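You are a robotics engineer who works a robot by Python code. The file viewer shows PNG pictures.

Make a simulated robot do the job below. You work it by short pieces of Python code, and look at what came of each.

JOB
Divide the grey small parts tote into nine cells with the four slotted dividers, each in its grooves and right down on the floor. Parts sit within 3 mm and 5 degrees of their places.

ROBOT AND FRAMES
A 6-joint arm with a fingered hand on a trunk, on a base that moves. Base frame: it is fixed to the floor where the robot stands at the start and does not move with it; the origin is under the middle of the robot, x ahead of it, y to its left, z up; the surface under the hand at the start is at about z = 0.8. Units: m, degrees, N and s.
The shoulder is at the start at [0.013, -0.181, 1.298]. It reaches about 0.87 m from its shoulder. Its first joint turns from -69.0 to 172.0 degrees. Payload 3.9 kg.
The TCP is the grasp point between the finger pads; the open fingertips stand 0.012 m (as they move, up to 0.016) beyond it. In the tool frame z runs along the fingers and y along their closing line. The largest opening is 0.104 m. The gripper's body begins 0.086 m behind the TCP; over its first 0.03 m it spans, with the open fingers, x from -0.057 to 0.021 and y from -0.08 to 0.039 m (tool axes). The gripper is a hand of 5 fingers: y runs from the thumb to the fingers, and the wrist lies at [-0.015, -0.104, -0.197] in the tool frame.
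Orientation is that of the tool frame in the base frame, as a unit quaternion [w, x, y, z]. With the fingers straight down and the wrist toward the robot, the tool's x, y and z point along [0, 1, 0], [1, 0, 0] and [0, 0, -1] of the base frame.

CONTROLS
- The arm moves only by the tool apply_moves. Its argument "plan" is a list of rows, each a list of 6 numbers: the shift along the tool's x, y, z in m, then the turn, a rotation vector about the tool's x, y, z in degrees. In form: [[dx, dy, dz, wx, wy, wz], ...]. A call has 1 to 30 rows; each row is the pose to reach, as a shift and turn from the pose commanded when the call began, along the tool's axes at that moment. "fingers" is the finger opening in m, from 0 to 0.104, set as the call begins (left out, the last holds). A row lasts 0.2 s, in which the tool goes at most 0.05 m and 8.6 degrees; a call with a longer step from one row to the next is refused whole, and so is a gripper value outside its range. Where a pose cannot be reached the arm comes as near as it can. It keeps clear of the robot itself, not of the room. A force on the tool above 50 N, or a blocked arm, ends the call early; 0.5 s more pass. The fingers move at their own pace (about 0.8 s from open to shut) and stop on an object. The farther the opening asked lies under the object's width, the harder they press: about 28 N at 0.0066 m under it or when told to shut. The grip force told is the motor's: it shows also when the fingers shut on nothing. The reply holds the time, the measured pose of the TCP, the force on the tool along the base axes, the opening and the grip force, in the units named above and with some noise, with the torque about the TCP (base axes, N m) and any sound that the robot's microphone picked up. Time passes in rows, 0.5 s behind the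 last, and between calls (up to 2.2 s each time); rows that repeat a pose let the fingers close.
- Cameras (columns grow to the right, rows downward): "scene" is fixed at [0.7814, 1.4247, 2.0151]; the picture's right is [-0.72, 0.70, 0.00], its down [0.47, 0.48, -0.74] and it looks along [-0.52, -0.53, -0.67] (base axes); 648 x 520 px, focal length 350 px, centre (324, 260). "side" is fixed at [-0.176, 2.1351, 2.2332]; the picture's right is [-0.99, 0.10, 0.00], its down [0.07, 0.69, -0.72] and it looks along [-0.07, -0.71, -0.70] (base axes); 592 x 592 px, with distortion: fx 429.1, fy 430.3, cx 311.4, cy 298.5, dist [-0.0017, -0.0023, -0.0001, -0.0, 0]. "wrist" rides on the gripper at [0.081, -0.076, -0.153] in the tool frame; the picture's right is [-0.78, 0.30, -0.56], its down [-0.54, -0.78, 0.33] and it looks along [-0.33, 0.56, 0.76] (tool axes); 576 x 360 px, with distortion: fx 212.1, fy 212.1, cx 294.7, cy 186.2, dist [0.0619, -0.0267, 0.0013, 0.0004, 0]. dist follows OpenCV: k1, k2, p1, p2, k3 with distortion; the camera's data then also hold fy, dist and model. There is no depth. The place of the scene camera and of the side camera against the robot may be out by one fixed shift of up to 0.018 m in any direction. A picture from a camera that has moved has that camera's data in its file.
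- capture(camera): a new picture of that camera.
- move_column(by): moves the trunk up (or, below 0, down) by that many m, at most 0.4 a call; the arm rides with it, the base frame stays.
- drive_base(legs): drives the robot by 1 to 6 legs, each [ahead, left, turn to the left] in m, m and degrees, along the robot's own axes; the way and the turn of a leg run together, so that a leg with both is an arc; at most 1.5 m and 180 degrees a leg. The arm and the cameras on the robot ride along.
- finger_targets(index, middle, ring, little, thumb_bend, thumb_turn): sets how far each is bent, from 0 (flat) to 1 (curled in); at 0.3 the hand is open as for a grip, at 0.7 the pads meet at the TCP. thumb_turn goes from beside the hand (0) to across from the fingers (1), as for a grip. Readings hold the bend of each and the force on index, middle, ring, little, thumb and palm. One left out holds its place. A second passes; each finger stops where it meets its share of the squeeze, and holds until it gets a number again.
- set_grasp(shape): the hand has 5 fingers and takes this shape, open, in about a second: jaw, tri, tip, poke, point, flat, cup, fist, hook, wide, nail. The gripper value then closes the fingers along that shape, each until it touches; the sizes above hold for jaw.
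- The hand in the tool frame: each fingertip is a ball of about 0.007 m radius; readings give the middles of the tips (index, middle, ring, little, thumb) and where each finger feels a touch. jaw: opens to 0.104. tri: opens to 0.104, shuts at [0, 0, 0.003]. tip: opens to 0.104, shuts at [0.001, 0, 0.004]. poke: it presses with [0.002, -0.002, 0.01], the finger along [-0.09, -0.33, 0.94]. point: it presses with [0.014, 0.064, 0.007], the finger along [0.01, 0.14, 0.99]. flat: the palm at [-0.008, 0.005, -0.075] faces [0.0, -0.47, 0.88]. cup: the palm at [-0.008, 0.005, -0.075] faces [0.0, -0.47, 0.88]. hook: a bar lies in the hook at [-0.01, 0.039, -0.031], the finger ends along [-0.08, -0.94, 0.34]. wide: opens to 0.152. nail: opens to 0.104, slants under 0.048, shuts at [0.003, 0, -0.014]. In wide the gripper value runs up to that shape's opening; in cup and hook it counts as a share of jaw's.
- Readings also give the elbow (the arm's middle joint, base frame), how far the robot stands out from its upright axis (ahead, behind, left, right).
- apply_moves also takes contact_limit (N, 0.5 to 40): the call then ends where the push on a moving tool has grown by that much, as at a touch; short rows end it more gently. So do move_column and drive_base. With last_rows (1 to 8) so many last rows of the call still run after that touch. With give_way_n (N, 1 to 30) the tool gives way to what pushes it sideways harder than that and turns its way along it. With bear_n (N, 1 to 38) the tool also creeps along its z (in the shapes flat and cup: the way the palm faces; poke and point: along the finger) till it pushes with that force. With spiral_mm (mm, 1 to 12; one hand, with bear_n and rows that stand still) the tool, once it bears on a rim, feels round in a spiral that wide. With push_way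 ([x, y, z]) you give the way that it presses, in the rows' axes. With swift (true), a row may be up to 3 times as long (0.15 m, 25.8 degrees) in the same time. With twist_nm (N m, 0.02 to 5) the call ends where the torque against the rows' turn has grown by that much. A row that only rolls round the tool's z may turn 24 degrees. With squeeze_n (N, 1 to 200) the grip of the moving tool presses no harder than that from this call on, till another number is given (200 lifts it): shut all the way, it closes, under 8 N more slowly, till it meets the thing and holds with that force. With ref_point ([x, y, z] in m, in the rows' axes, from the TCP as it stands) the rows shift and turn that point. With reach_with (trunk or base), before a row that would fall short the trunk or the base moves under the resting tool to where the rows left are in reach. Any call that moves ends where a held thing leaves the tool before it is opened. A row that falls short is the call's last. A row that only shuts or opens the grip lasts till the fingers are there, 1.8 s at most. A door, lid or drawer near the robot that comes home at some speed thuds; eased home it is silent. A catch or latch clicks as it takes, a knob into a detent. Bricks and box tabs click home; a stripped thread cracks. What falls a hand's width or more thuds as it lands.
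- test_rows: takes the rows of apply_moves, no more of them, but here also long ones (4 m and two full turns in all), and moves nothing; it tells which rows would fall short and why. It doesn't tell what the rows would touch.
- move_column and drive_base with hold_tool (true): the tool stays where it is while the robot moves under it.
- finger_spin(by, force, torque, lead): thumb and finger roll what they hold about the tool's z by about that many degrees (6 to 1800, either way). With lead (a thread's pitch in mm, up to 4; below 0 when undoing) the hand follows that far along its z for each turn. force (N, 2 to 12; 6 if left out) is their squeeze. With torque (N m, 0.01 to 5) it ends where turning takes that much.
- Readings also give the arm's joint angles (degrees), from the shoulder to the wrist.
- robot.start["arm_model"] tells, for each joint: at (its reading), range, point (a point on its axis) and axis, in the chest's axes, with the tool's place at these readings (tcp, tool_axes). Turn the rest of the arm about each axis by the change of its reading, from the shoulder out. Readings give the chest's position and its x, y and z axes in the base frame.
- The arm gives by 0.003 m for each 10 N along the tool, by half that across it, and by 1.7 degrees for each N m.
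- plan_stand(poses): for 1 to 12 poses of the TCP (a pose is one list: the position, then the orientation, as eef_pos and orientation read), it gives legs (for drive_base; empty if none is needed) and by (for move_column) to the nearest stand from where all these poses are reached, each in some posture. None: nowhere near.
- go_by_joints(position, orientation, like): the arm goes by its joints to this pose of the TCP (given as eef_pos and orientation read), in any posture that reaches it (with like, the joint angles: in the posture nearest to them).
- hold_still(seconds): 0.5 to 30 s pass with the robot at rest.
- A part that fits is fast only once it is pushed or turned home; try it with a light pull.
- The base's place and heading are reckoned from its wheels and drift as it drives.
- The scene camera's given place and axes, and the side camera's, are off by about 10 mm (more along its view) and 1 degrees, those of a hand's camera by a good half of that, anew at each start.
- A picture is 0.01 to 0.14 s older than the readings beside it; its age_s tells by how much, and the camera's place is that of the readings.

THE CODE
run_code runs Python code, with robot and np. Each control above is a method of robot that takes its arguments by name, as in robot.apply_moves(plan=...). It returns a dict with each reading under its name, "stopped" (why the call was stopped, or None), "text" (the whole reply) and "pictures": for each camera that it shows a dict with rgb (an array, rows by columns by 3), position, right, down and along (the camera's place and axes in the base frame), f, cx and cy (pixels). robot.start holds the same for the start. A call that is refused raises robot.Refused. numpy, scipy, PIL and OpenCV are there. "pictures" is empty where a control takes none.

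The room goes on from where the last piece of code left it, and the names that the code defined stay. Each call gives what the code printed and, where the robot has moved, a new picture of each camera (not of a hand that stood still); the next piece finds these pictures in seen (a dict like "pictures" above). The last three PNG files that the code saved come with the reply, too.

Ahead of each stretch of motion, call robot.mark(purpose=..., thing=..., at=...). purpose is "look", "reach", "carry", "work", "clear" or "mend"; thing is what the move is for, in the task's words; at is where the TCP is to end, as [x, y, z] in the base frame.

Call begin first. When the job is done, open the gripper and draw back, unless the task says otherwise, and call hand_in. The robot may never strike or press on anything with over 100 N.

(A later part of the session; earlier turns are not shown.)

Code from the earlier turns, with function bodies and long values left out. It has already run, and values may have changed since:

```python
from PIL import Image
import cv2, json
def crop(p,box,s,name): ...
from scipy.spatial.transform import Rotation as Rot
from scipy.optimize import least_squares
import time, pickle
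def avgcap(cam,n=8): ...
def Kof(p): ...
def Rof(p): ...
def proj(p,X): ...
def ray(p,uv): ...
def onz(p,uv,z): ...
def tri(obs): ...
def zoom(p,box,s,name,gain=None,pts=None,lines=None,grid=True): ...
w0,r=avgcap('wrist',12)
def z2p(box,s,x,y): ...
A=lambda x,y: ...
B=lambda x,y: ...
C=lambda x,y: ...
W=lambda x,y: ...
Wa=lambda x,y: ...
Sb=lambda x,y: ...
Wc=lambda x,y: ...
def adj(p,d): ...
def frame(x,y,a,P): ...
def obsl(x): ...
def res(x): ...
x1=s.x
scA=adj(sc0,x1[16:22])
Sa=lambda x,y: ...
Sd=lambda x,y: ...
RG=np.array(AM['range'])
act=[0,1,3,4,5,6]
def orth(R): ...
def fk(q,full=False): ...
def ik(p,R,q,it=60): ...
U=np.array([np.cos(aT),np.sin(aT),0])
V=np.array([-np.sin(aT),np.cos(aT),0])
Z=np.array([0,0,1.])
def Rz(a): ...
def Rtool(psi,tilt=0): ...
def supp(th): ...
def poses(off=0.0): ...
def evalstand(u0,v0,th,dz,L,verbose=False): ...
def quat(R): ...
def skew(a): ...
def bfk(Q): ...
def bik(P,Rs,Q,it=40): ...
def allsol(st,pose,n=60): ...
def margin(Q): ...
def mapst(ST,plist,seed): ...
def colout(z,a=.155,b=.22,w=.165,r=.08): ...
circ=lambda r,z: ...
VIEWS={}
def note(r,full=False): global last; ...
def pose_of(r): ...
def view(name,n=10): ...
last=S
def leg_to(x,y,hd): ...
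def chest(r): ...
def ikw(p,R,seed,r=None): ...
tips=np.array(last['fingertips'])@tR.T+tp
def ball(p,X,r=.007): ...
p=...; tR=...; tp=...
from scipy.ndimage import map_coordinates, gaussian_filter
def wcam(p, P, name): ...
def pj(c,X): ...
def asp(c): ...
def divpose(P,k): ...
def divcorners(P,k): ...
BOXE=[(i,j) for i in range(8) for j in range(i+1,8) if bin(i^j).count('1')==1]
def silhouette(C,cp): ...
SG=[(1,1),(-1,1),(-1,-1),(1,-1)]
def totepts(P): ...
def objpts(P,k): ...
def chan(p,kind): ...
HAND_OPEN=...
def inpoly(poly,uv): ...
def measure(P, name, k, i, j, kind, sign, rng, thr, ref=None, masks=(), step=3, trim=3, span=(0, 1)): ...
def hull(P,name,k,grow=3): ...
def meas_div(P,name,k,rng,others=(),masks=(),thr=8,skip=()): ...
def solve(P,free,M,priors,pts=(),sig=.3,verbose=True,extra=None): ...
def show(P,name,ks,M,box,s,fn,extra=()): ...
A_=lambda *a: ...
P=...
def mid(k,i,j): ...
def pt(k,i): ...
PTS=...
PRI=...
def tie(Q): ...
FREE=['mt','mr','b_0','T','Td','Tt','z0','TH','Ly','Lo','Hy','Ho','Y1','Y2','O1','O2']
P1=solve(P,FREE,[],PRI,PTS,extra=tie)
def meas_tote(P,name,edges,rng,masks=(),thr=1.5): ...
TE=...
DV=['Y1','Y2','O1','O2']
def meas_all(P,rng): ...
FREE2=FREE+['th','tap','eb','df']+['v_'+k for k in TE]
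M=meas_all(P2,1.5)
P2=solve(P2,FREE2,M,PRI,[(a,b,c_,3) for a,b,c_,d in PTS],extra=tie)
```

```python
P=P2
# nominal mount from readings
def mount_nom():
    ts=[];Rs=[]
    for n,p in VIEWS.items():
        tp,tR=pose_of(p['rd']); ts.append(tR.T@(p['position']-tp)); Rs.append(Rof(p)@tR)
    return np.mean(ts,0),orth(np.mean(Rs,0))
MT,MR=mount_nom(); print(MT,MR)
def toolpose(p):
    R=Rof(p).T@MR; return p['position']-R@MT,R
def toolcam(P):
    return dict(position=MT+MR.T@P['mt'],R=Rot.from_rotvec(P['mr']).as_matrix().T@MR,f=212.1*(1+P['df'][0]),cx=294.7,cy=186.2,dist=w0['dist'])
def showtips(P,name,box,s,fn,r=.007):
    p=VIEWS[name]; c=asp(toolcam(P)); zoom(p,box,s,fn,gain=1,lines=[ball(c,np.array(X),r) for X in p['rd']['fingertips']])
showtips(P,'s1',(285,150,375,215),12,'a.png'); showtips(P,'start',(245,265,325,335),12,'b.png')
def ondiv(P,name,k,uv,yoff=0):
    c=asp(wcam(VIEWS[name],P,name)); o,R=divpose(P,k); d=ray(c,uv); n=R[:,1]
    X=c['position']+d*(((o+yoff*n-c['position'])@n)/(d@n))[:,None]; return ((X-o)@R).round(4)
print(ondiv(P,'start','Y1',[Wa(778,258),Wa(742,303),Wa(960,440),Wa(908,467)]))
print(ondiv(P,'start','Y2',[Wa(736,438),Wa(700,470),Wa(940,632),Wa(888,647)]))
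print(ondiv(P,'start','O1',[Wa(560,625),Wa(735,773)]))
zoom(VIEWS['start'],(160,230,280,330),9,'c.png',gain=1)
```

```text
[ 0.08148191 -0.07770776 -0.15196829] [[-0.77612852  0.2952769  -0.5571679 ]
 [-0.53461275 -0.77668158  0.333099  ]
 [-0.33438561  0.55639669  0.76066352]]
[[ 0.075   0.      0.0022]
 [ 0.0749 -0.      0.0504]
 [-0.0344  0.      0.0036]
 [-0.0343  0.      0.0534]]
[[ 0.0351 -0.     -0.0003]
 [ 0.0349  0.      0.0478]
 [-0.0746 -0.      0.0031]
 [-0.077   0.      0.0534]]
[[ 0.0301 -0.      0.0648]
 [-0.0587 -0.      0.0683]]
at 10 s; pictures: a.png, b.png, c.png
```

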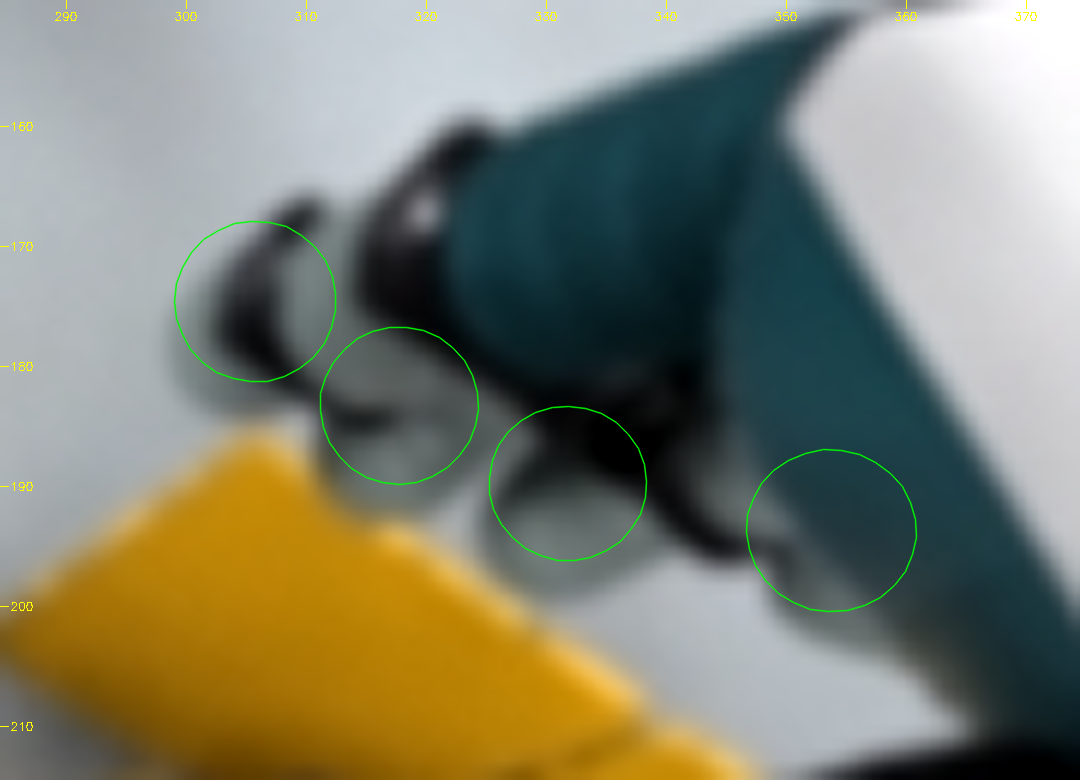

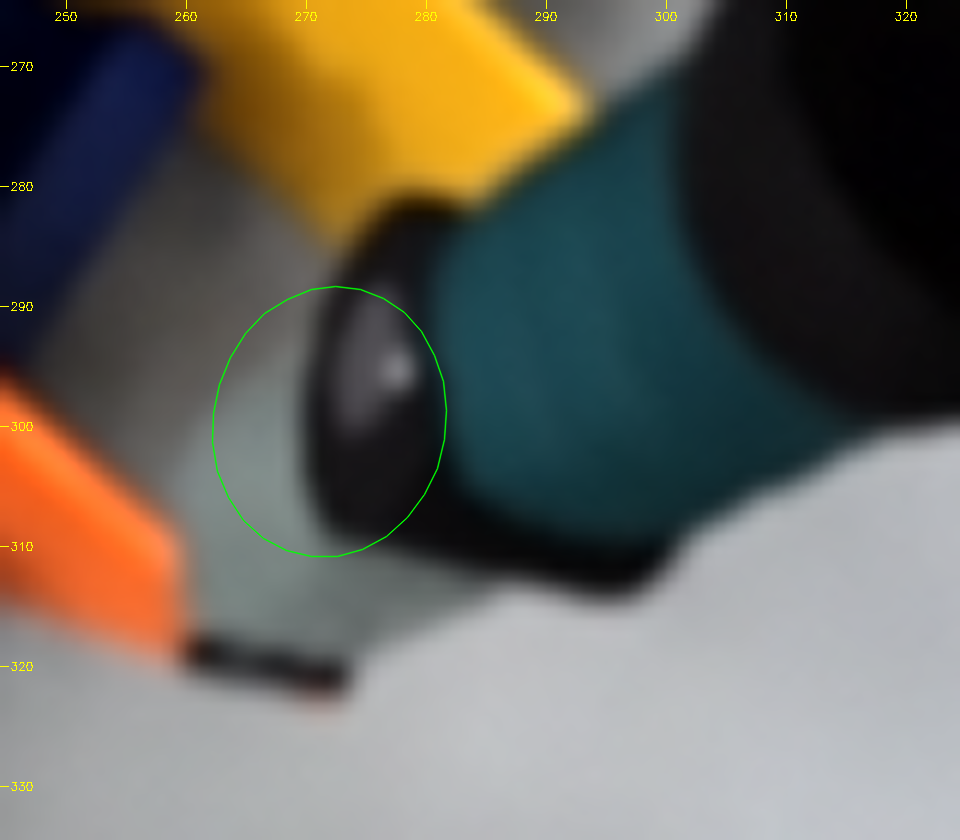

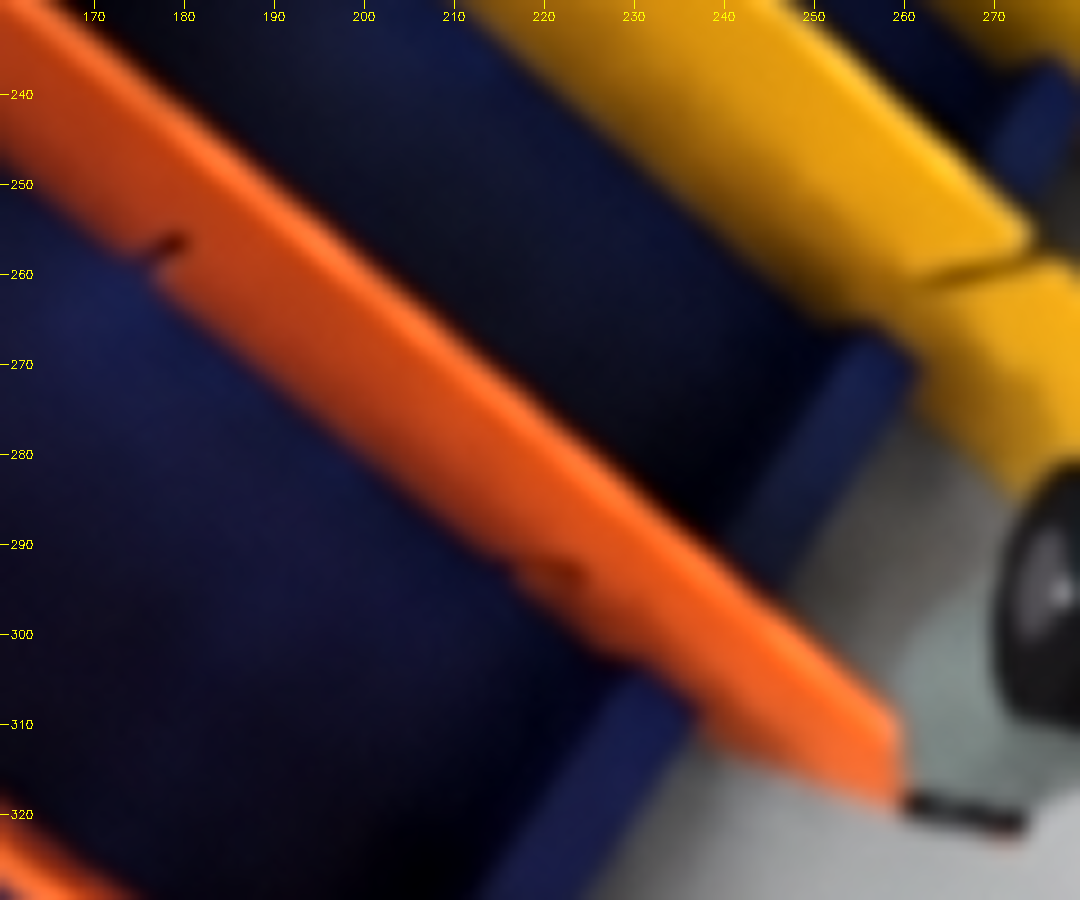

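```python
def ontote(P,c,uv,axis,val):
    tx,ty,ta=P['T']; R=Rz(ta); o=np.array([tx,ty,P['z0'][0]]); cp=R.T@(c['position']-o); d=ray(c,uv)@R
    return (cp+d*((val-cp[axis])/d[:,axis])[:,None]).round(4)
c1=asp(wcam(VIEWS['s1'],P,'s1')); c2=asp(wcam(VIEWS['s2'],P,'s2')); c0=asp(wcam(VIEWS['start'],P,'start'))
z6=lambda x,y:z2p((130,0),6,x,y)
print('far wall groove top',ontote(P,c1,[z6(662,82)],0,.118)); print('far wall groove bottoms',ontote(P,c1,[z6(577,322),z6(340,130)],2,.003))
print('near wall rib tops',ontote(P,c1,[z6(298,345),z6(327,362)],0,-.116))
print('right wall rib tops',ontote(P,c1,[z6(778,552),z6(857,432)],1,-.166))
print('right wall rib s2',ontote(P,c2,[W(135,50),W(153,43)],1,-.166))
# scene camera re-registered on the tote
X=totepts(P); ob=[(3,A(90,306)),(2,A(727,98)),(1,A(873,655)),(0,A(120,955)),(9,A(903,790)),(8,A(303,1037))]
d=least_squares(lambda d:np.r_[np.concatenate([proj(adj(scA,d),X[i])[0]-uv for i,uv in ob]),d[:3]/.02,d[3:]/.005],np.zeros(6)).x; scB=adj(scA,d); print(d.round(4))
print('scene far wall',ontote(P,scB,[A(155,530),A(172,715)],2,.106))
print('scene right wall',ontote(P,scB,[A(348,258),A(562,190)],2,.106))
print('scene left wall',ontote(P,scB,[A(415,795),A(668,703)],2,.106))
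print('scene near wall',ontote(P,scB,[A(728,322),A(775,484)],2,.106))
# face-on views of the orange dividers
def unwarp(P,name,k,s=4000,cam=None,img=None):
    o,R=divpose(P,k); L=.18 if 'Y' in k else .13; xs=np.arange(L,-L,-1/s); zs=np.arange(-.01,.115,1/s); xx,zz=np.meshgrid(xs,zs)
    X=o+xx.reshape(-1,1)*R[:,0]+zz.reshape(-1,1)*R[:,2]; uv=pj(wcam(VIEWS[name],P,name),X) if cam is None else proj(cam,X)
    a=cv2.remap(VIEWS[name]['f32'] if img is None else img,uv[:,0].reshape(xx.shape).astype(np.float32),uv[:,1].reshape(xx.shape).astype(np.float32),cv2.INTER_CUBIC)
    a=np.clip(a*1.3,0,255).astype(np.uint8).copy()
    for x in np.arange(-.16,.161,.02):
        u=int((L-x)*s); cv2.line(a,(u,0),(u,12),(255,255,255),1); cv2.putText(a,'%d'%round(x*1000),(u-12,26),0,.4,(255,255,255),1)
    return a
Image.fromarray(np.vstack([unwarp(P,'start','O1'),unwarp(P,'s1','O1'),unwarp(P,'s2','O1')])).save('a.png')
Image.fromarray(np.vstack([unwarp(P,'start','O2'),unwarp(P,'s1','O2')])).save('b.png')
zoom(VIEWS['start'],(90,260,220,360),8,'c.png',gain=1)
```

```text
far wall groove top [[ 0.118  -0.0344  0.1106]]
far wall groove bottoms [[ 0.1157 -0.0363  0.003 ]
 [ 0.111   0.0704  0.003 ]]
near wall rib tops [[-0.116  -0.0338  0.1116]
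 [-0.116  -0.0418  0.1132]]
right wall rib tops [[-0.0974 -0.166   0.1481]
 [-0.0723 -0.166   0.1802]]
right wall rib s2 [[-0.0591 -0.166   0.1114]
 [-0.051  -0.166   0.111 ]]
[ 0.0005 -0.009  -0.0008 -0.0004 -0.0001  0.0003]
scene far wall [[ 0.1188 -0.0383  0.106 ]
 [ 0.1172  0.07    0.106 ]]
scene right wall [[ 0.034  -0.1706  0.106 ]
 [-0.0577 -0.1688  0.106 ]]
scene left wall [[ 0.0352  0.1597  0.106 ]
 [-0.0586  0.163   0.106 ]]
scene near wall [[-0.1128 -0.0427  0.106 ]
 [-0.1157  0.0657  0.106 ]]
at 10 s; pictures: a.png, b.png, c.png
```

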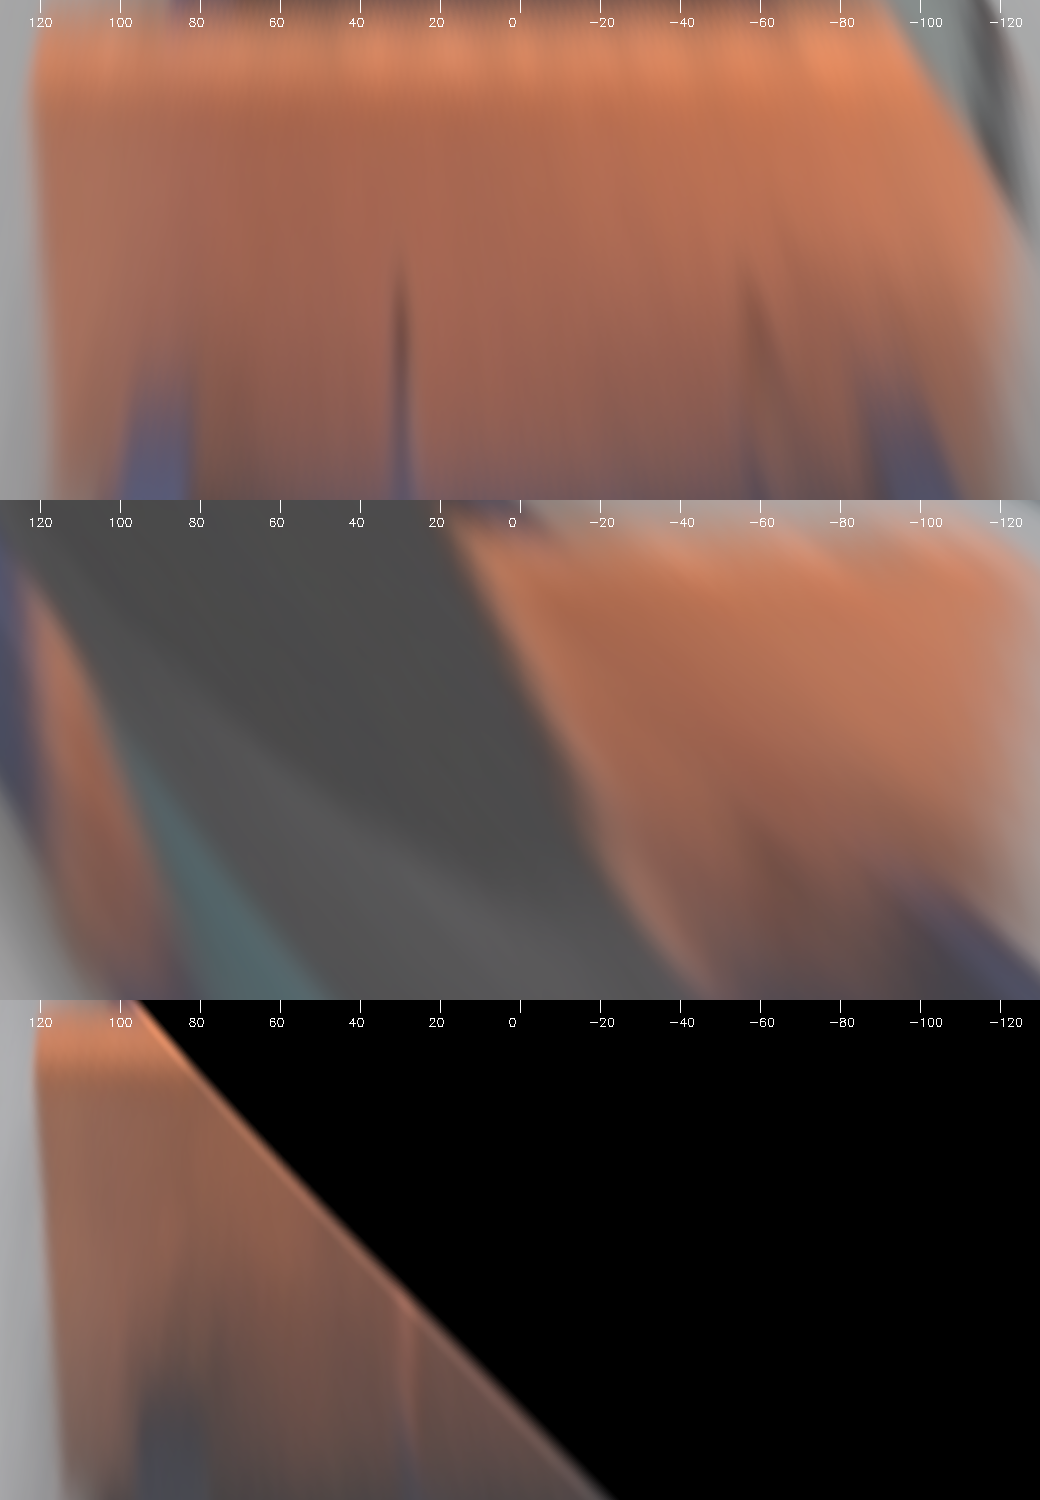

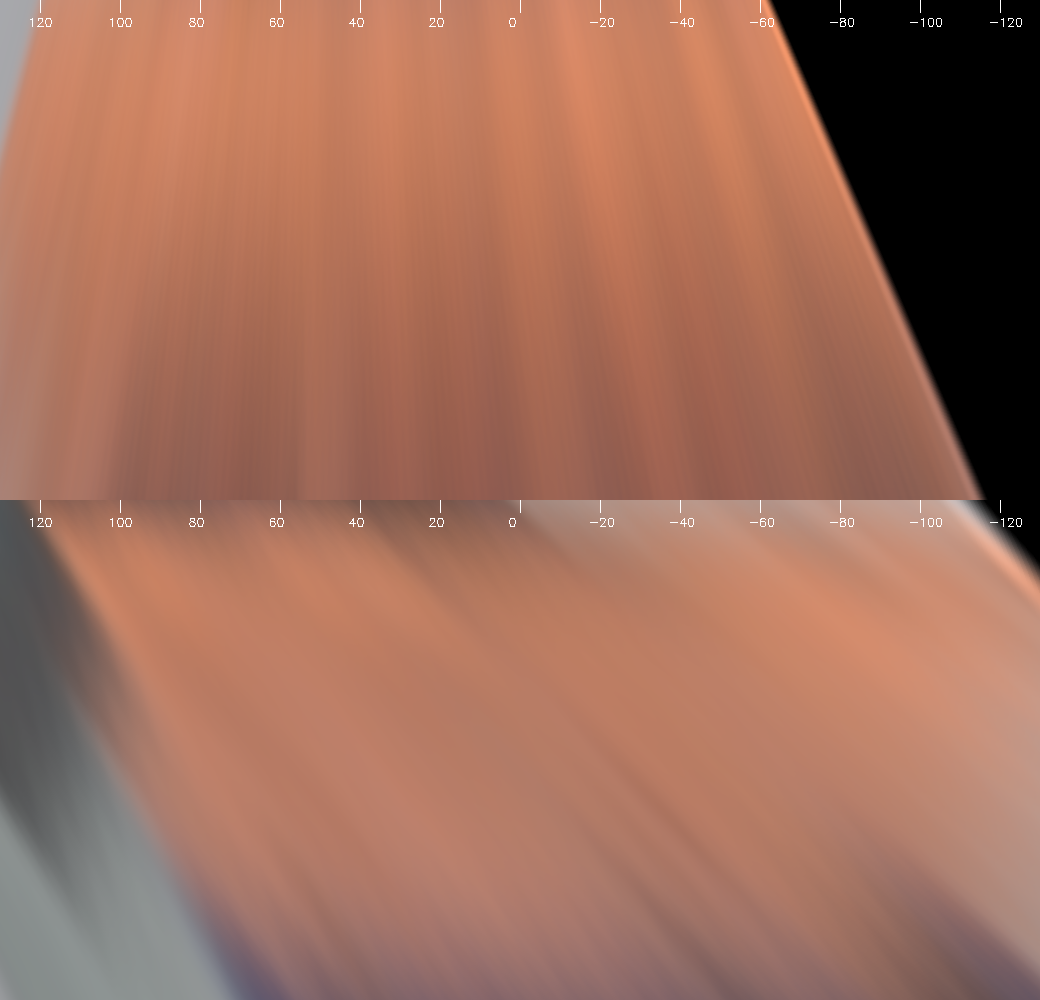

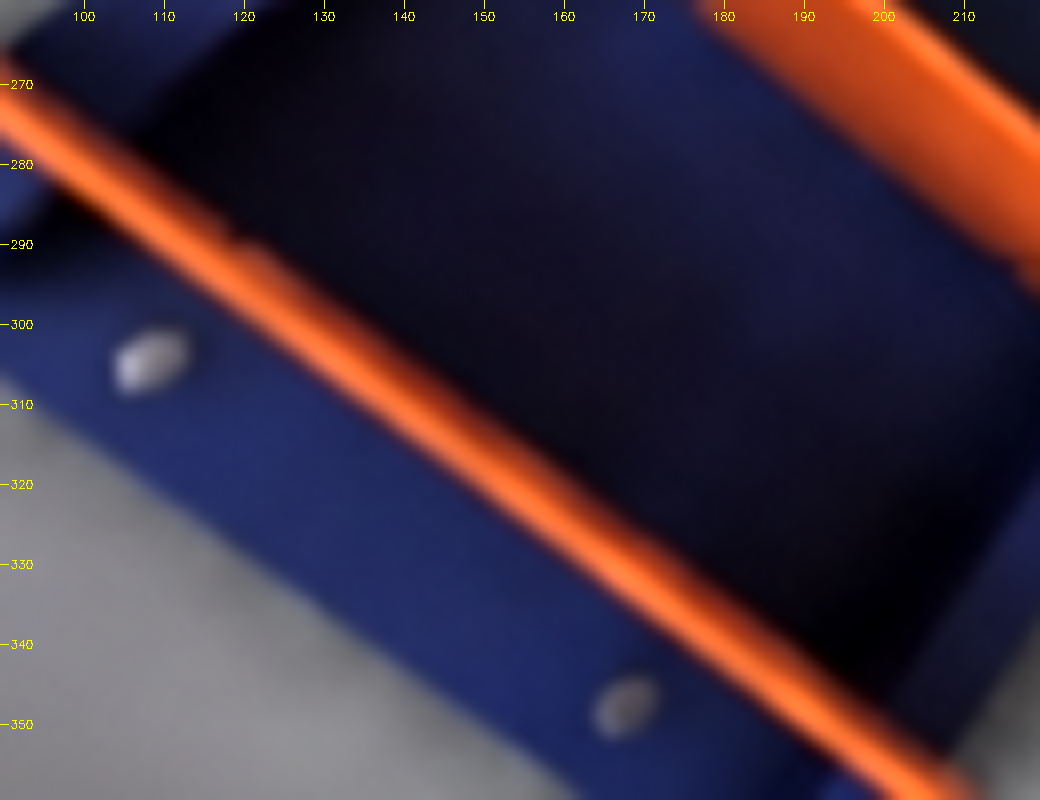

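```python
tc=np.r_[P['T'][:2],0]; tu,tv=tc@U,tc@V; print(tu,tv,[(k,(P[k][:3]@U).round(3),(P[k][:3]@V).round(3)) for k in DV], np.r_[last['robot x, y, heading'][:2],0]@U,np.r_[last['robot x, y, heading'][:2],0]@V)
tasks={'Y2pick180':[(.465,-.125,.895,180),(.465,-.125,1.05,180)],'O1pick180':[(.395,-.145,.895,180),(.395,-.145,1.05,180)],
'Yn180':[(tu-.056,tv,.89,180),(tu-.056,tv,1.05,180)],'Or-90':[(tu+.004,tv-.036,.89,-90),(tu+.004,tv-.036,1.05,-90)]}
ths=np.arange(-45,76,5); 
for tn,pl in tasks.items():
  for s6 in(150,-150):
    sd=[30,30,0,80,20,-70,s6]; rows=[]
    for v0 in(0,.1,.2,.28,.36,.44,.52):
        ST=[(-.02,v0,th,dz) for th in ths for dz in(0,-.07)]
        M,EZ,Qs=mapst(ST,pl,sd); M[np.sign(Qs[:,0,6])!=np.sign(s6)]=-99; M[Qs[:,0,5]>0]=-99
        M=M.reshape(len(ths),2)
        if M[:,0].max()>0: rows.append('  v0 %.2f dz0 '%v0+' '.join(('%3d'%m if m>0 else '  .') for m in M[:,0]))
        if M[:,1].max()>M[:,0].max()+3: rows.append('  v0 %.2f dz- '%v0+' '.join(('%3d'%m if m>0 else '  .') for m in M[:,1]))
    print(tn,s6)
    if rows: print('              '+' '.join('%3d'%t for t in ths)); print('\n'.join(rows))
```

```text
0.7190786039839094 0.39202169320441094 [('Y1', np.float64(0.534), np.float64(-0.116)), ('Y2', np.float64(0.465), np.float64(-0.116)), ('O1', np.float64(0.395), np.float64(-0.116)), ('O2', np.float64(0.325), np.float64(-0.118))] -0.0190000300763145 0.3681890395667681
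Y2pick180 150
Y2pick180 -150
O1pick180 150
O1pick180 -150
Yn180 150
Yn180 -150
Or-90 150
              -45 -40 -35 -30 -25 -20 -15 -10  -5   0   5  10  15  20  25  30  35  40  45  50  55  60  65  70  75
  v0 0.44 dz-   .   .   .   .   .   .   .   .   .   .   .   .   .   .   .   .   .   .   .   .   .   .   .   .   .
Or-90 -150
at 10 s; pictures: none, as the robot has not moved
```

```python
RGs=RG.copy(); RG[6]=[-400,400]; RG[4]=[-400,400]
def pr(tn,pl,sd,STs):
    M,EZ,Qs=mapst(STs,pl,sd)
    print(tn)
    for st,m,q in zip(STs,M,Qs):
        if m>-50: print('   ',st,int(m),q[0][act].round(0).astype(int),q[1][act].round(0).astype(int))
STs=[(-.02,v0,th,0) for v0 in(0,.18,.36) for th in(-40,-25,-10,5,20,35)]
pr('Y2pick180 B',tasks['Y2pick180'],[30,30,0,80,20,-70,170],STs)
pr('O1pick180 B',tasks['O1pick180'],[30,30,0,80,20,-70,170],STs)
STs=[(0,v0,th,-.05) for v0 in(.2,.28,.36,.44,.52) for th in(30,40,50,60,70,80)]
pr('Or-90 B',tasks['Or-90'],[30,30,0,80,20,-70,150],STs)
pr('Yn180 B',tasks['Yn180'],[30,30,0,80,20,-70,-150],STs)
RG[:]=RGs
```

```text
Y2pick180 B
O1pick180 B
Or-90 B
    (0, 0.52, 30, -0.05) -10 [ 65  16  15 -29 -90 108] [  69   18   35  -32 -111   93]
Yn180 B
at 10 s; pictures: none, as the robot has not moved
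```

```python
def search(pl_fn,tilts,seedlist,vs,ths,dzs,u0f=lambda th:-.02,top=8):
    out=[]
    for tl in tilts:
        pl=pl_fn(tl)
        for sd in seedlist:
            ST=[(u0f(th),v0,th,dz) for v0 in vs for th in ths for dz in dzs]
            M,EZ,Qs=mapst(ST,pl,sd)
            for i in np.argsort(-M)[:top]:
                if M[i]>0: out.append((tl,round(M[i]),np.round(ST[i],2).tolist(),Qs[i,0][act].round(0).astype(int).tolist(),Qs[i,-1][act].round(0).astype(int).tolist(),round(EZ[i],2)))
    return out
sds=[[30,30,0,70,40,-95,-130],[30,30,0,70,-40,-95,130],[30,30,0,70,-130,95,40],[30,30,0,70,130,95,-40],[30,70,0,70,-90,95,0]]
o=search(lambda tl:[(.465,-.13,.895,180,tl),(.465,-.13,1.02,180,tl)],[-35,-20,0,20,35],sds,np.arange(-.6,.5,.07),np.arange(-30,100,10),[.05],top=3)
for x in o: print(x)
```

```text
(-35, 30, [-0.02, -0.53, 80.0, 0.05], [18, 42, 71, 88, -81, -128], [16, 55, 88, 98, -81, -111], np.float64(1.12))
(-35, 26, [-0.02, -0.46, 70.0, 0.05], [18, 36, 77, 83, -87, -128], [18, 48, 94, 94, -89, -111], np.float64(1.1))
(-35, 26, [-0.02, -0.32, 60.0, 0.05], [6, 42, 89, 91, -88, -131], [6, 59, 104, 107, -83, -117], np.float64(1.11))
(-35, 26, [-0.02, -0.39, 70.0, 0.05], [6, 45, 62, -84, 83, 28], [3, 59, 79, -72, 82, 43], np.float64(1.12))
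(-35, 23, [-0.02, -0.46, 70.0, 0.05], [21, 37, 50, -96, 86, 27], [21, 45, 68, -89, 92, 45], np.float64(1.11))
(-35, 23, [-0.02, -0.32, 60.0, 0.05], [9, 41, 63, -91, 90, 25], [9, 52, 80, -80, 92, 42], np.float64(1.1))
(-35, 26, [-0.02, -0.39, 70.0, 0.05], [6, 45, 62, -84, 83, 28], [3, 59, 79, -72, 82, 43], np.float64(1.12))
(-35, 23, [-0.02, -0.46, 70.0, 0.05], [21, 37, 50, -96, 86, 27], [21, 45, 68, -89, 92, 45], np.float64(1.11))
(-35, 23, [-0.02, -0.32, 60.0, 0.05], [9, 41, 63, -91, 90, 25], [9, 52, 80, -80, 92, 42], np.float64(1.1))
(-20, 22, [-0.02, -0.46, 80.0, 0.05], [11, 47, 79, 87, -88, -114], [9, 63, 94, 103, -86, -101], np.float64(1.13))
(-20, 19, [-0.02, -0.39, 70.0, 0.05], [12, 41, 84, 82, -95, -116], [14, 55, 99, 98, -96, -100], np.float64(1.11))
(-20, 18, [-0.02, -0.6, 90.0, 0.05], [34, 41, 47, 74, -91, -124], [30, 52, 70, 86, -97, -104], np.float64(1.16))
(-20, 22, [-0.02, -0.46, 80.0, 0.05], [15, 46, 52, -94, 89, 41], [14, 57, 69, -83, 93, 57], np.float64(1.13))
(-20, 18, [-0.02, -0.53, 90.0, 0.05], [15, 50, 43, -88, 85, 40], [9, 63, 61, -76, 87, 55], np.float64(1.15))
(-20, 18, [-0.02, -0.25, 60.0, 0.05], [4, 47, 69, -94, 95, 36], [3, 61, 84, -79, 97, 50], np.float64(1.12))
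(-20, 22, [-0.02, -0.46, 80.0, 0.05], [15, 46, 52, -94, 89, 41], [14, 57, 69, -83, 93, 57], np.float64(1.13))
(-20, 18, [-0.02, -0.53, 90.0, 0.05], [15, 50, 43, -88, 85, 40], [9, 63, 61, -76, 87, 55], np.float64(1.15))
(-20, 18, [-0.02, -0.25, 60.0, 0.05], [4, 47, 69, -94, 95, 36], [3, 61, 84, -79, 97, 50], np.float64(1.12))
(0, 12, [-0.02, -0.39, 80.0, 0.05], [10, 47, 80, 83, -103, -102], [9, 65, 95, 103, -102, -88], np.float64(1.13))
(0, 12, [-0.02, -0.46, 90.0, 0.05], [9, 53, 73, 89, -97, -102], [3, 73, 87, 110, -93, -91], np.float64(1.16))
(0, 7, [-0.02, -0.18, 60.0, 0.05], [0, 48, 96, 83, -108, -109], [-2, 72, 109, 109, -100, -98], np.float64(1.13))
(0, 13, [-0.02, -0.46, 90.0, 0.05], [14, 52, 45, -97, 97, 53], [9, 66, 62, -82, 102, 67], np.float64(1.16))
(0, 12, [-0.02, -0.25, 70.0, 0.05], [-1, 54, 69, -95, 99, 52], [-9, 73, 84, -73, 96, 62], np.float64(1.15))
(0, 7, [-0.02, -0.39, 80.0, 0.05], [14, 48, 54, -103, 101, 54], [13, 59, 69, -89, 108, 68], np.float64(1.14))
(0, 13, [-0.02, -0.46, 90.0, 0.05], [14, 52, 45, -97, 97, 53], [9, 66, 62, -82, 102, 67], np.float64(1.16))
(0, 12, [-0.02, -0.25, 70.0, 0.05], [-1, 54, 69, -95, 99, 52], [-9, 73, 84, -73, 96, 62], np.float64(1.15))
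(0, 7, [-0.02, -0.39, 80.0, 0.05], [14, 48, 54, -103, 101, 54], [13, 59, 69, -89, 108, 68], np.float64(1.14))
(20, 3, [-0.02, -0.39, 90.0, 0.05], [9, 51, 70, 84, -112, -93], [2, 72, 87, 110, -108, -80], np.float64(1.15))
(20, 3, [-0.02, -0.18, 70.0, 0.05], [-1, 53, 67, -105, 112, 59], [-9, 72, 82, -80, 111, 71], np.float64(1.15))
(20, 3, [-0.02, -0.18, 70.0, 0.05], [-1, 53, 67, -105, 112, 59], [-9, 72, 82, -80, 111, 71], np.float64(1.15))
at 10 s; pictures: none, as the robot has not moved
```

```python
from scipy.spatial.transform import Slerp
def cur():
    p=robot.capture(camera='wrist')['pictures']['wrist']; return toolpose(p)
def rows_through(way,start=None,vmax=.04,wmax=7.5,ease=True,n=None):
    """way: list of (p,R); rounded path, rows relative to the start pose"""
    p0,R0_=start or cur(); Ps=[p0]+[np.array(w[0]) for w in way]; Rs=[R0_]+[w[1] for w in way]
    cost=[max(np.linalg.norm(Ps[i+1]-Ps[i])/vmax,np.degrees(Rot.from_matrix(Rs[i].T@Rs[i+1]).magnitude())/wmax,1e-6) for i in range(len(way))]
    s=np.r_[0,np.cumsum(cost)]; N=n or max(1,int(np.ceil(s[-1]+(1.0 if ease and s[-1]>1.5 else 0))))
    w=np.ones(N)
    if ease and N>2: w[0]=w[-1]=.5
    t=np.minimum(np.cumsum(w)/w.sum()*s[-1],s[-1]); sl=Slerp(s,Rot.from_matrix(Rs)); Ps=np.array(Ps); rows=[]
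    for x in t:
        p=np.array([np.interp(x,s,Ps[:,k]) for k in range(3)]); R=sl(x).as_matrix()
        rows.append([float(v) for v in np.r_[R0_.T@(p-p0),np.degrees(Rot.from_matrix(R0_.T@R).as_rotvec())]])
    return rows
def move(way,vmax=.04,wmax=7.5,n=None,hold=0,**kw):
    rows=rows_through(way,vmax=vmax,wmax=wmax,n=n); rows+=[rows[-1]]*hold
    r=robot.apply_moves(plan=rows,**kw); note(r); return r
SES=1
def view(name,n=10,hand=None):
    ps=[robot.capture(camera='wrist')['pictures']['wrist'] for i in range(n)]
    p=dict(ps[-1]); p['f32']=np.mean([q['rgb'].astype(np.float32) for q in ps],0); p['rgb']=np.clip(p['f32']+.5,0,255).astype(np.uint8)
    sd=np.std([q['position'] for q in ps],0).max()
    if sd>1e-4: print('pose spread',sd)
    p['rd']={k:v for k,v in last.items() if k!='pictures'}; p['ses']=SES
    if hand is not None: p['hand']=hand
    VIEWS[name]=p; return p
o,R=divpose(P,'Y1'); Rg=Rtool(P['Y1'][3]); g=o+.010*Rg[:,0]+.0025*Rg[:,1]
robot.mark(purpose='reach',thing='first yellow divider',at=(g-.02*Z).round(3).tolist())
move([(g+.03*Z,Rg)],fingers=.036)
p=view('s3'); print(last['fingertips'],toolpose(p)[0],g+.03*Z)
show(P,'s3',DV,[],(0,0,420,360),3,'a.png'); showtips(P,'s3',(255,185,375,290),9,'b.png')
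```

```text
{'time_s': 11.7, 'eef_pos': [0.494, -0.2329, 0.9452], 'orientation': [0.0, 0.79, 0.613, -0.001], 'wrist_force': [0.5, 0.1, -0.4], 'wrist_torque': [-0.01, -0.01, 0.01], 'opening': 0.036, 'finger_force': 0.1, 'finger forces': [0.0, 0.0, 0.1, 0.0, 0.0, 0.0], 'joint angles': [27.8, 35.7, 0.0, 80.4, 36.6, -72.4, -5.4], 'robot x, y, heading': [0.0719, 0.3616, -13.5], 'stopped': None}
[[0.0059, 0.0244, 0.0044], [-0.0109, 0.025, 0.0034], [-0.0267, 0.0262, 0.0008], [-0.0432, 0.0287, -0.0126], [-0.0003, -0.026, 0.0034]] [ 0.49446652 -0.23449144  0.94417393] [ 0.49458896 -0.23428131  0.94111868]
at 12 s; pictures: scene, wrist, side, a.png, b.png
```

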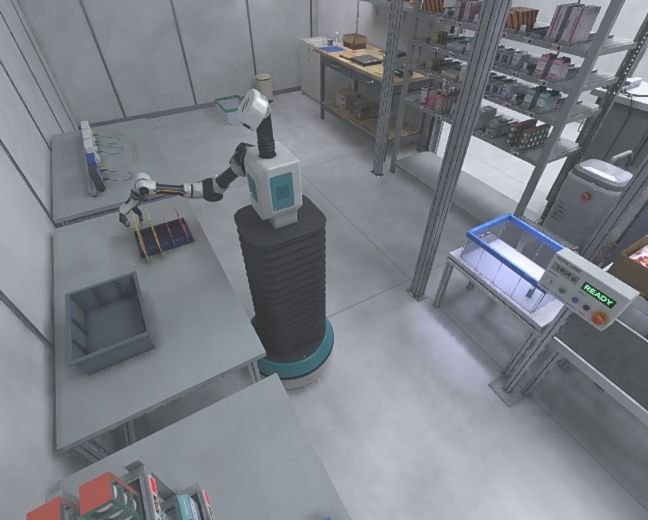

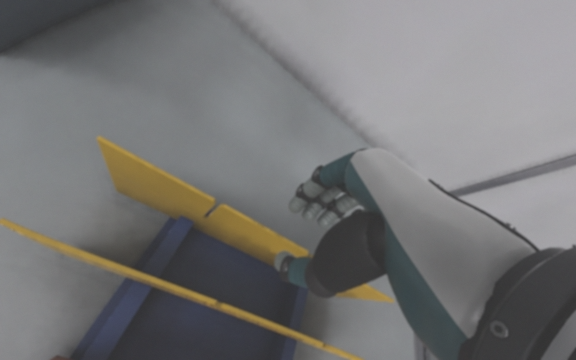

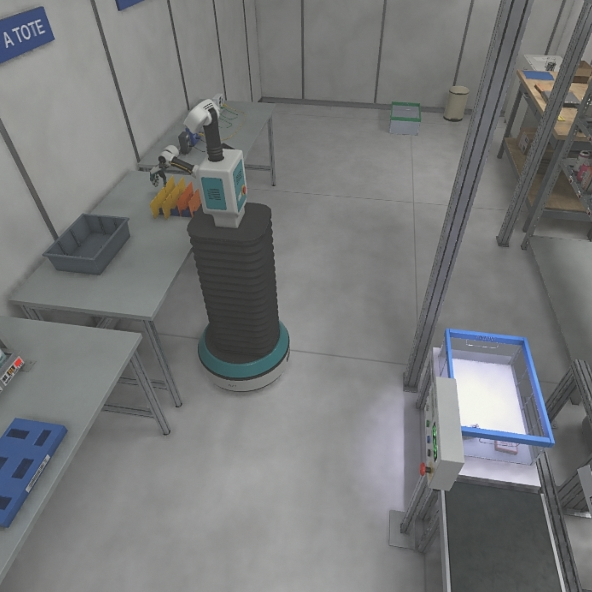

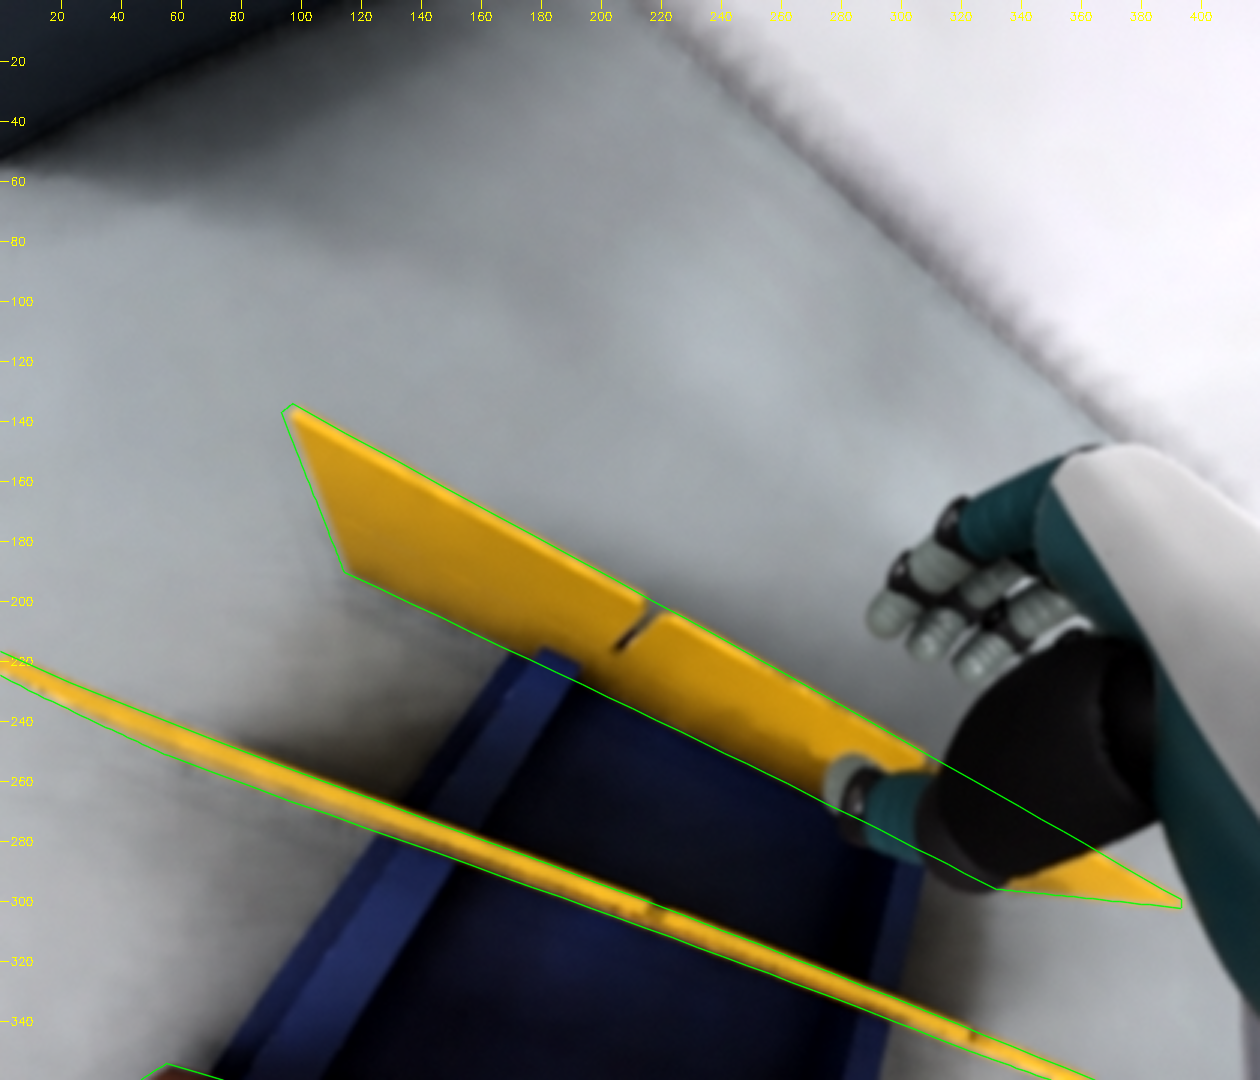

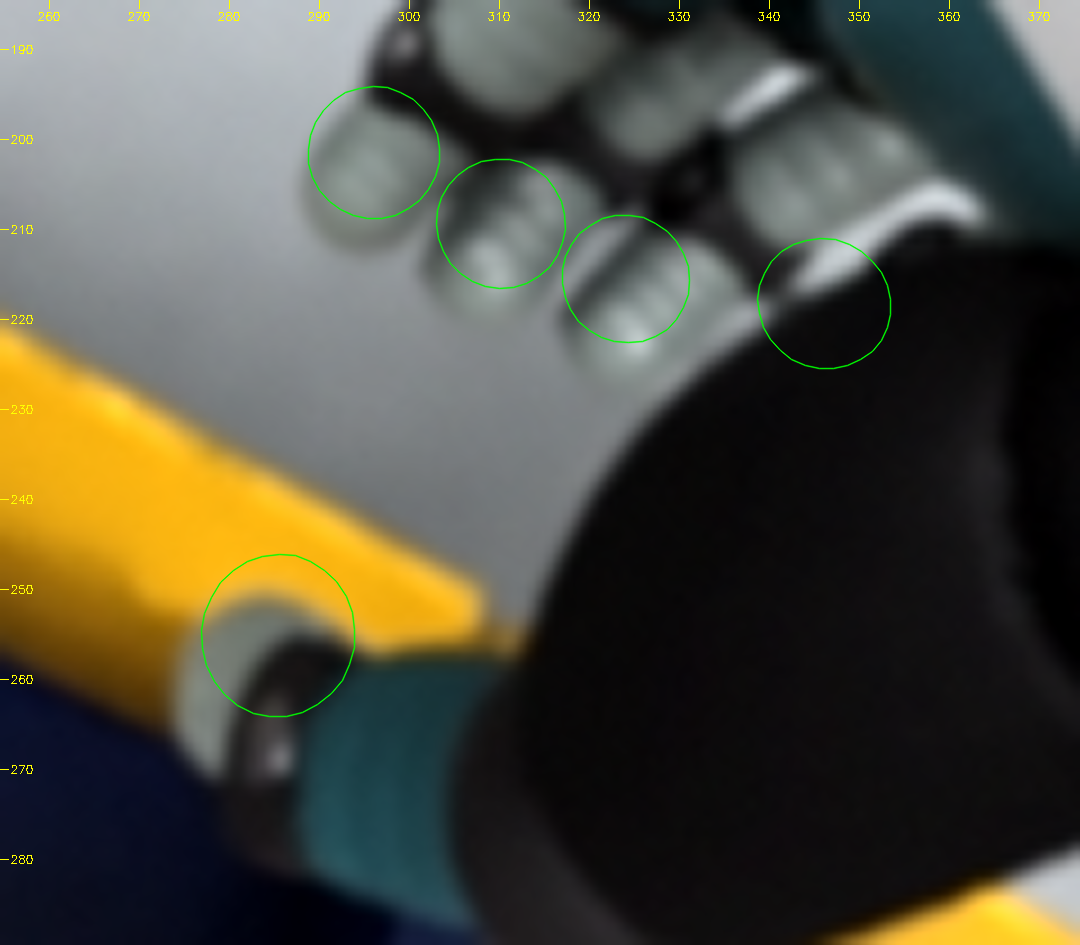

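```python
HAND_MID=np.array([(283,200),(312,160),(368,142),(430,172),(540,240),(576,236),(576,360),(430,360),(388,290),(380,280),(335,297),(318,301),(295,290),(270,272),(272,248),(308,248),(310,232),(288,218)])
VIEWS['s3']['hand']=HAND_MID
TIPOBS=[('s3',0,(295,205.2)),('s3',1,(308.3,212.7)),('s3',4,(282.3,259)),('s1',0,(305,177.8)),('s1',1,(317,186.3)),('s1',2,(331,192.8))]
def tipres(Q):
    c=toolcam(Q); return np.concatenate([(pj(c,np.array(VIEWS[n]['rd']['fingertips'][i]))[0]-uv)/(.7 if i<4 else 1.2) for n,i,uv in TIPOBS])
TE['s3']=[]; P['v_s3']=np.zeros(6); PRI['v_s3']=PRI['v_s1']; PRI['tap']=(.007,.003)
FREE2=FREE+['th','tap','eb','df']+['v_'+k for k in TE]
ex=lambda Q:np.r_[tie(Q),tipres(Q)]
M=meas_all(P,2.5); P=solve(P,FREE2,M,PRI,extra=ex,verbose=False)
M=meas_all(P,1.5); P=solve(P,FREE2,M,PRI,extra=ex); print(tipres(P).round(1))
print(toolpose(VIEWS['s3']),cur())
```

```text
start T 2 3 35 med 0.04 sd 0.11 | start T 6 7 31 med 0.03 sd 0.14 | start T 5 6 5 med -0.19 sd 0.08 | start T 1 2 10 med -0.03 sd 0.13 | start T 9 10 30 med -0.15 sd 0.11 | start T 10 11 26 med 0.18 sd 0.28 | start T 11 19 9 med -0.06 sd 0.06 | start T 10 18 10 med -0.10 sd 0.10 | start Y1 1 5 40 med 0.01 sd 0.15 | start Y1 2 6 55 med -0.12 sd 0.22 | start Y1 4 5 10 med -0.01 sd 0.08 | start Y2 1 5 40 med 0.06 sd 0.11 | start Y2 2 6 63 med 0.05 sd 0.22 | start Y2 4 5 10 med 0.08 sd 0.04 | start O1 0 1 6 med -0.10 sd 0.15 | start O1 1 5 38 med 0.08 sd 0.44 | start O1 2 6 54 med 0.27 sd 0.19 | start O1 4 5 6 med -0.02 sd 0.04 | start O2 0 4 58 med 0.06 sd 0.15 | start O2 3 7 50 med -0.01 sd 0.94 | start O2 6 7 8 med -0.09 sd 0.16 | s1 T 1 2 64 med 0.16 sd 0.13 | s1 T 5 6 58 med 0.01 sd 0.14 | s1 T 6 7 21 med 0.02 sd 0.21 | s1 T 3 0 21 med 0.13 sd 0.09 | s1 T 7 4 7 med -0.08 sd 0.07 | s1 T 9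 10 66 med -0.12 sd 0.12 | s1 T 9 17 6 med -0.01 sd 0.06 | s1 Y1 1 5 5 med 0.00 sd 0.11 | s1 Y1 6 7 7 med -0.02 sd 0.08 | s1 Y2 1 5 9 med 0.03 sd 0.16 | s1 Y2 6 7 8 med -0.05 sd 0.11 | s1 O1 0 1 12 med 0.19 sd 0.26 | s1 O1 1 5 3 med -0.01 sd 0.36 | s1 O1 2 6 12 med -0.14 sd 0.14 | s1 O1 6 7 5 med 0.17 sd 0.05 | s1 O2 0 1 8 med -0.03 sd 0.06 | s1 O2 1 5 20 med -0.07 sd 0.19 | s1 O2 2 6 31 med 0.06 sd 0.21 | s2 T 2 3 40 med -0.11 sd 0.05 | s2 T 6 7 28 med 0.07 sd 0.11 | s2 T 10 11 37 med 0.25 sd 0.53 | s2 T 10 18 15 med 0.10 sd 0.29 | s2 T 11 19 11 med -0.02 sd 0.25 | s2 T 9 10 9 med -0.13 sd 0.14 | s2 Y1 1 5 47 med -0.08 sd 0.17 | s2 Y1 2 6 65 med 0.17 sd 0.21 | s2 Y1 4 5 9 med 0.09 sd 0.08 | s2 Y2 0 1 14 med -0.02 sd 0.27 | s2 Y2 1 5 67 med 0.06 sd 0.14 | s2 Y2 2 6 85 med 0.08 sd 0.22 | s2 Y2 4 5 9 med -0.08 sd 0.33 | s2 O1 0 4 6 med 0.05 sd 0.03 | s2 O1 3 7 1 med -1.44 sd 0.00 | s2 O1 6 7 9 med -0.01 sd 0.14 | s3 Y1 0 1 18 med -0.00 sd 0.14 | s3 Y1 1 5 48 med 0.11 sd 0.14 | s3 Y1 2 6 84 med -0.03 sd 0.12 | s3 Y1 4 5 17 med -0.01 sd 0.06 | s3 Y2 0 1 4 med -0.08 sd 0.09 | s3 Y2 1 5 92 med 0.14 sd 0.19 | s3 Y2 2 6 125 med 0.06 sd 0.23 | s3 Y2 4 5 19 med -0.12 sd 0.18 | 
pts []
mt [ 0.0005 -0.003  -0.0004] +- [0.0004 0.0004 0.002 ]
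mr [0.0082 0.0068 0.0106] +- [0.0014 0.0014 0.0019]
b_0 [ 0.0029 -0.0009  0.0084] +- [0.0006 0.0007 0.0008]
T [ 0.7978  0.2029 -0.2492] +- [0.0014 0.0015 0.0021]
Td [0.1364 0.1864 0.0146 0.1176 0.1687 0.006 ] +- [0.0004 0.0006 0.0001 0.0004 0.0004 0.005 ]
Tt [0.0078] +- [0.0005]
z0 [0.7995] +- [0.0018]
TH [0.1147] +- [0.0006]
Ly [0.1708] +- [0.0008]
Lo [0.1209] +- [0.0007]
Hy [0.1035] +- [0.0009]
Ho [0.103] +- [0.0012]
Y1 [ 0.4935 -0.2446  0.9114 -0.2476  0.0032  0.    ] +- [0.0009 0.0013 0.0016 0.0021 0.0028 0.0023]
Y2 [ 0.4259 -0.2275  0.9112 -0.2481  0.0054 -0.002 ] +- [0.0009 0.0013 0.0016 0.0018 0.0021 0.0023]
O1 [ 0.3576 -0.2106  0.9118 -0.249   0.0043  0.0025] +- [0.0009 0.0013 0.0016 0.0023 0.0026 0.0026]
O2 [ 2.896e-01 -1.929e-01  9.116e-01 -2.472e-01  1.140e-02  3.000e-04] +- [0.001  0.0019 0.0016 0.002  0.0024 0.003 ]
th [0.0029] +- [0.0002]
tap [0.0072] +- [0.0004]
eb [-0.0182] +- [0.1037]
df [-0.0027] +- [0.002]
v_start [ 0.     -0.      0.0001 -0.0001 -0.0004  0.    ] +- [0.0003 0.0003 0.0002 0.0005 0.0005 0.0005]
v_s1 [-0.      0.      0.0001  0.0002  0.0003  0.    ] +- [0.0003 0.0003 0.0003 0.0005 0.0005 0.0005]
v_s2 [ 0.0001 -0.0004 -0.0004 -0.0001  0.0001 -0.0002] +- [0.0002 0.0002 0.0002 0.0005 0.0004 0.0004]
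v_s3 [-0.      0.0004  0.0002  0.0002 -0.0001  0.0001] +- [0.0002 0.0002 0.0003 0.0005 0.0005 0.0004]
[-0.4 -0.4  0.9  0.1  1.3  0.4 -0.6 -0.2 -0.5  0.  -0.4 -0. ]
(array([ 0.49446652, -0.23449144,  0.94417393]), array([[ 2.47689163e-01,  9.68830487e-01, -4.19123927e-03],
       [ 9.68839526e-01, -2.47685821e-01,  1.30658291e-03],
       [ 2.27746818e-04, -4.38426469e-03, -9.99990363e-01]])) (array([ 0.49446652, -0.23449144,  0.94417393]), array([[ 2.47689163e-01,  9.68830487e-01, -4.19123927e-03],
       [ 9.68839526e-01, -2.47685821e-01,  1.30658291e-03],
       [ 2.27746818e-04, -4.38426469e-03, -9.99990363e-01]]))
at 12 s; pictures: none, as the robot has not moved
```

```python
o,R=divpose(P,'Y1'); Rg=Rtool(P['Y1'][3]); g=o+.010*Rg[:,0]+.0005*Rg[:,1]-.021*Z
move([(g,Rg)],vmax=.025)
tp,tR=cur(); print('off',(Rg.T@(tp-g)).round(4),np.degrees(Rot.from_matrix(Rg.T@tR).as_rotvec()).round(2))
p=view('s4',hand=HAND_MID)
off=Rg.T@(tp-g)
if abs(off[1])<.0015:
    r=robot.apply_moves(plan=[[0]*6],fingers=0.0); note(r,True)
    p=view('s5',hand=HAND_MID)
    show(P,'s4',['Y1','Y2'],[],(0,60,460,360),3,'a.png'); show(P,'s5',['Y1','Y2'],[],(0,60,460,360),3,'b.png')
```

```text
{'time_s': 12.8, 'eef_pos': [0.4956, -0.2325, 0.8888], 'orientation': [0.002, 0.787, 0.617, 0.0], 'wrist_force': [0.9, -0.7, -0.6], 'wrist_torque': [-0.01, -0.01, 0.01], 'opening': 0.036, 'finger_force': 0.1, 'finger forces': [0.0, 0.0, 0.0, 0.0, 0.0, 0.0], 'joint angles': [26.2, 32.7, 0.0, 73.7, 35.5, -64.8, -9.6], 'robot x, y, heading': [0.0719, 0.3616, -13.5], 'stopped': None}
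off [ 0.0016 -0.0017 -0.001 ] [-0.25 -0.06 -0.36]
at 13 s; pictures: scene, wrist, side
```

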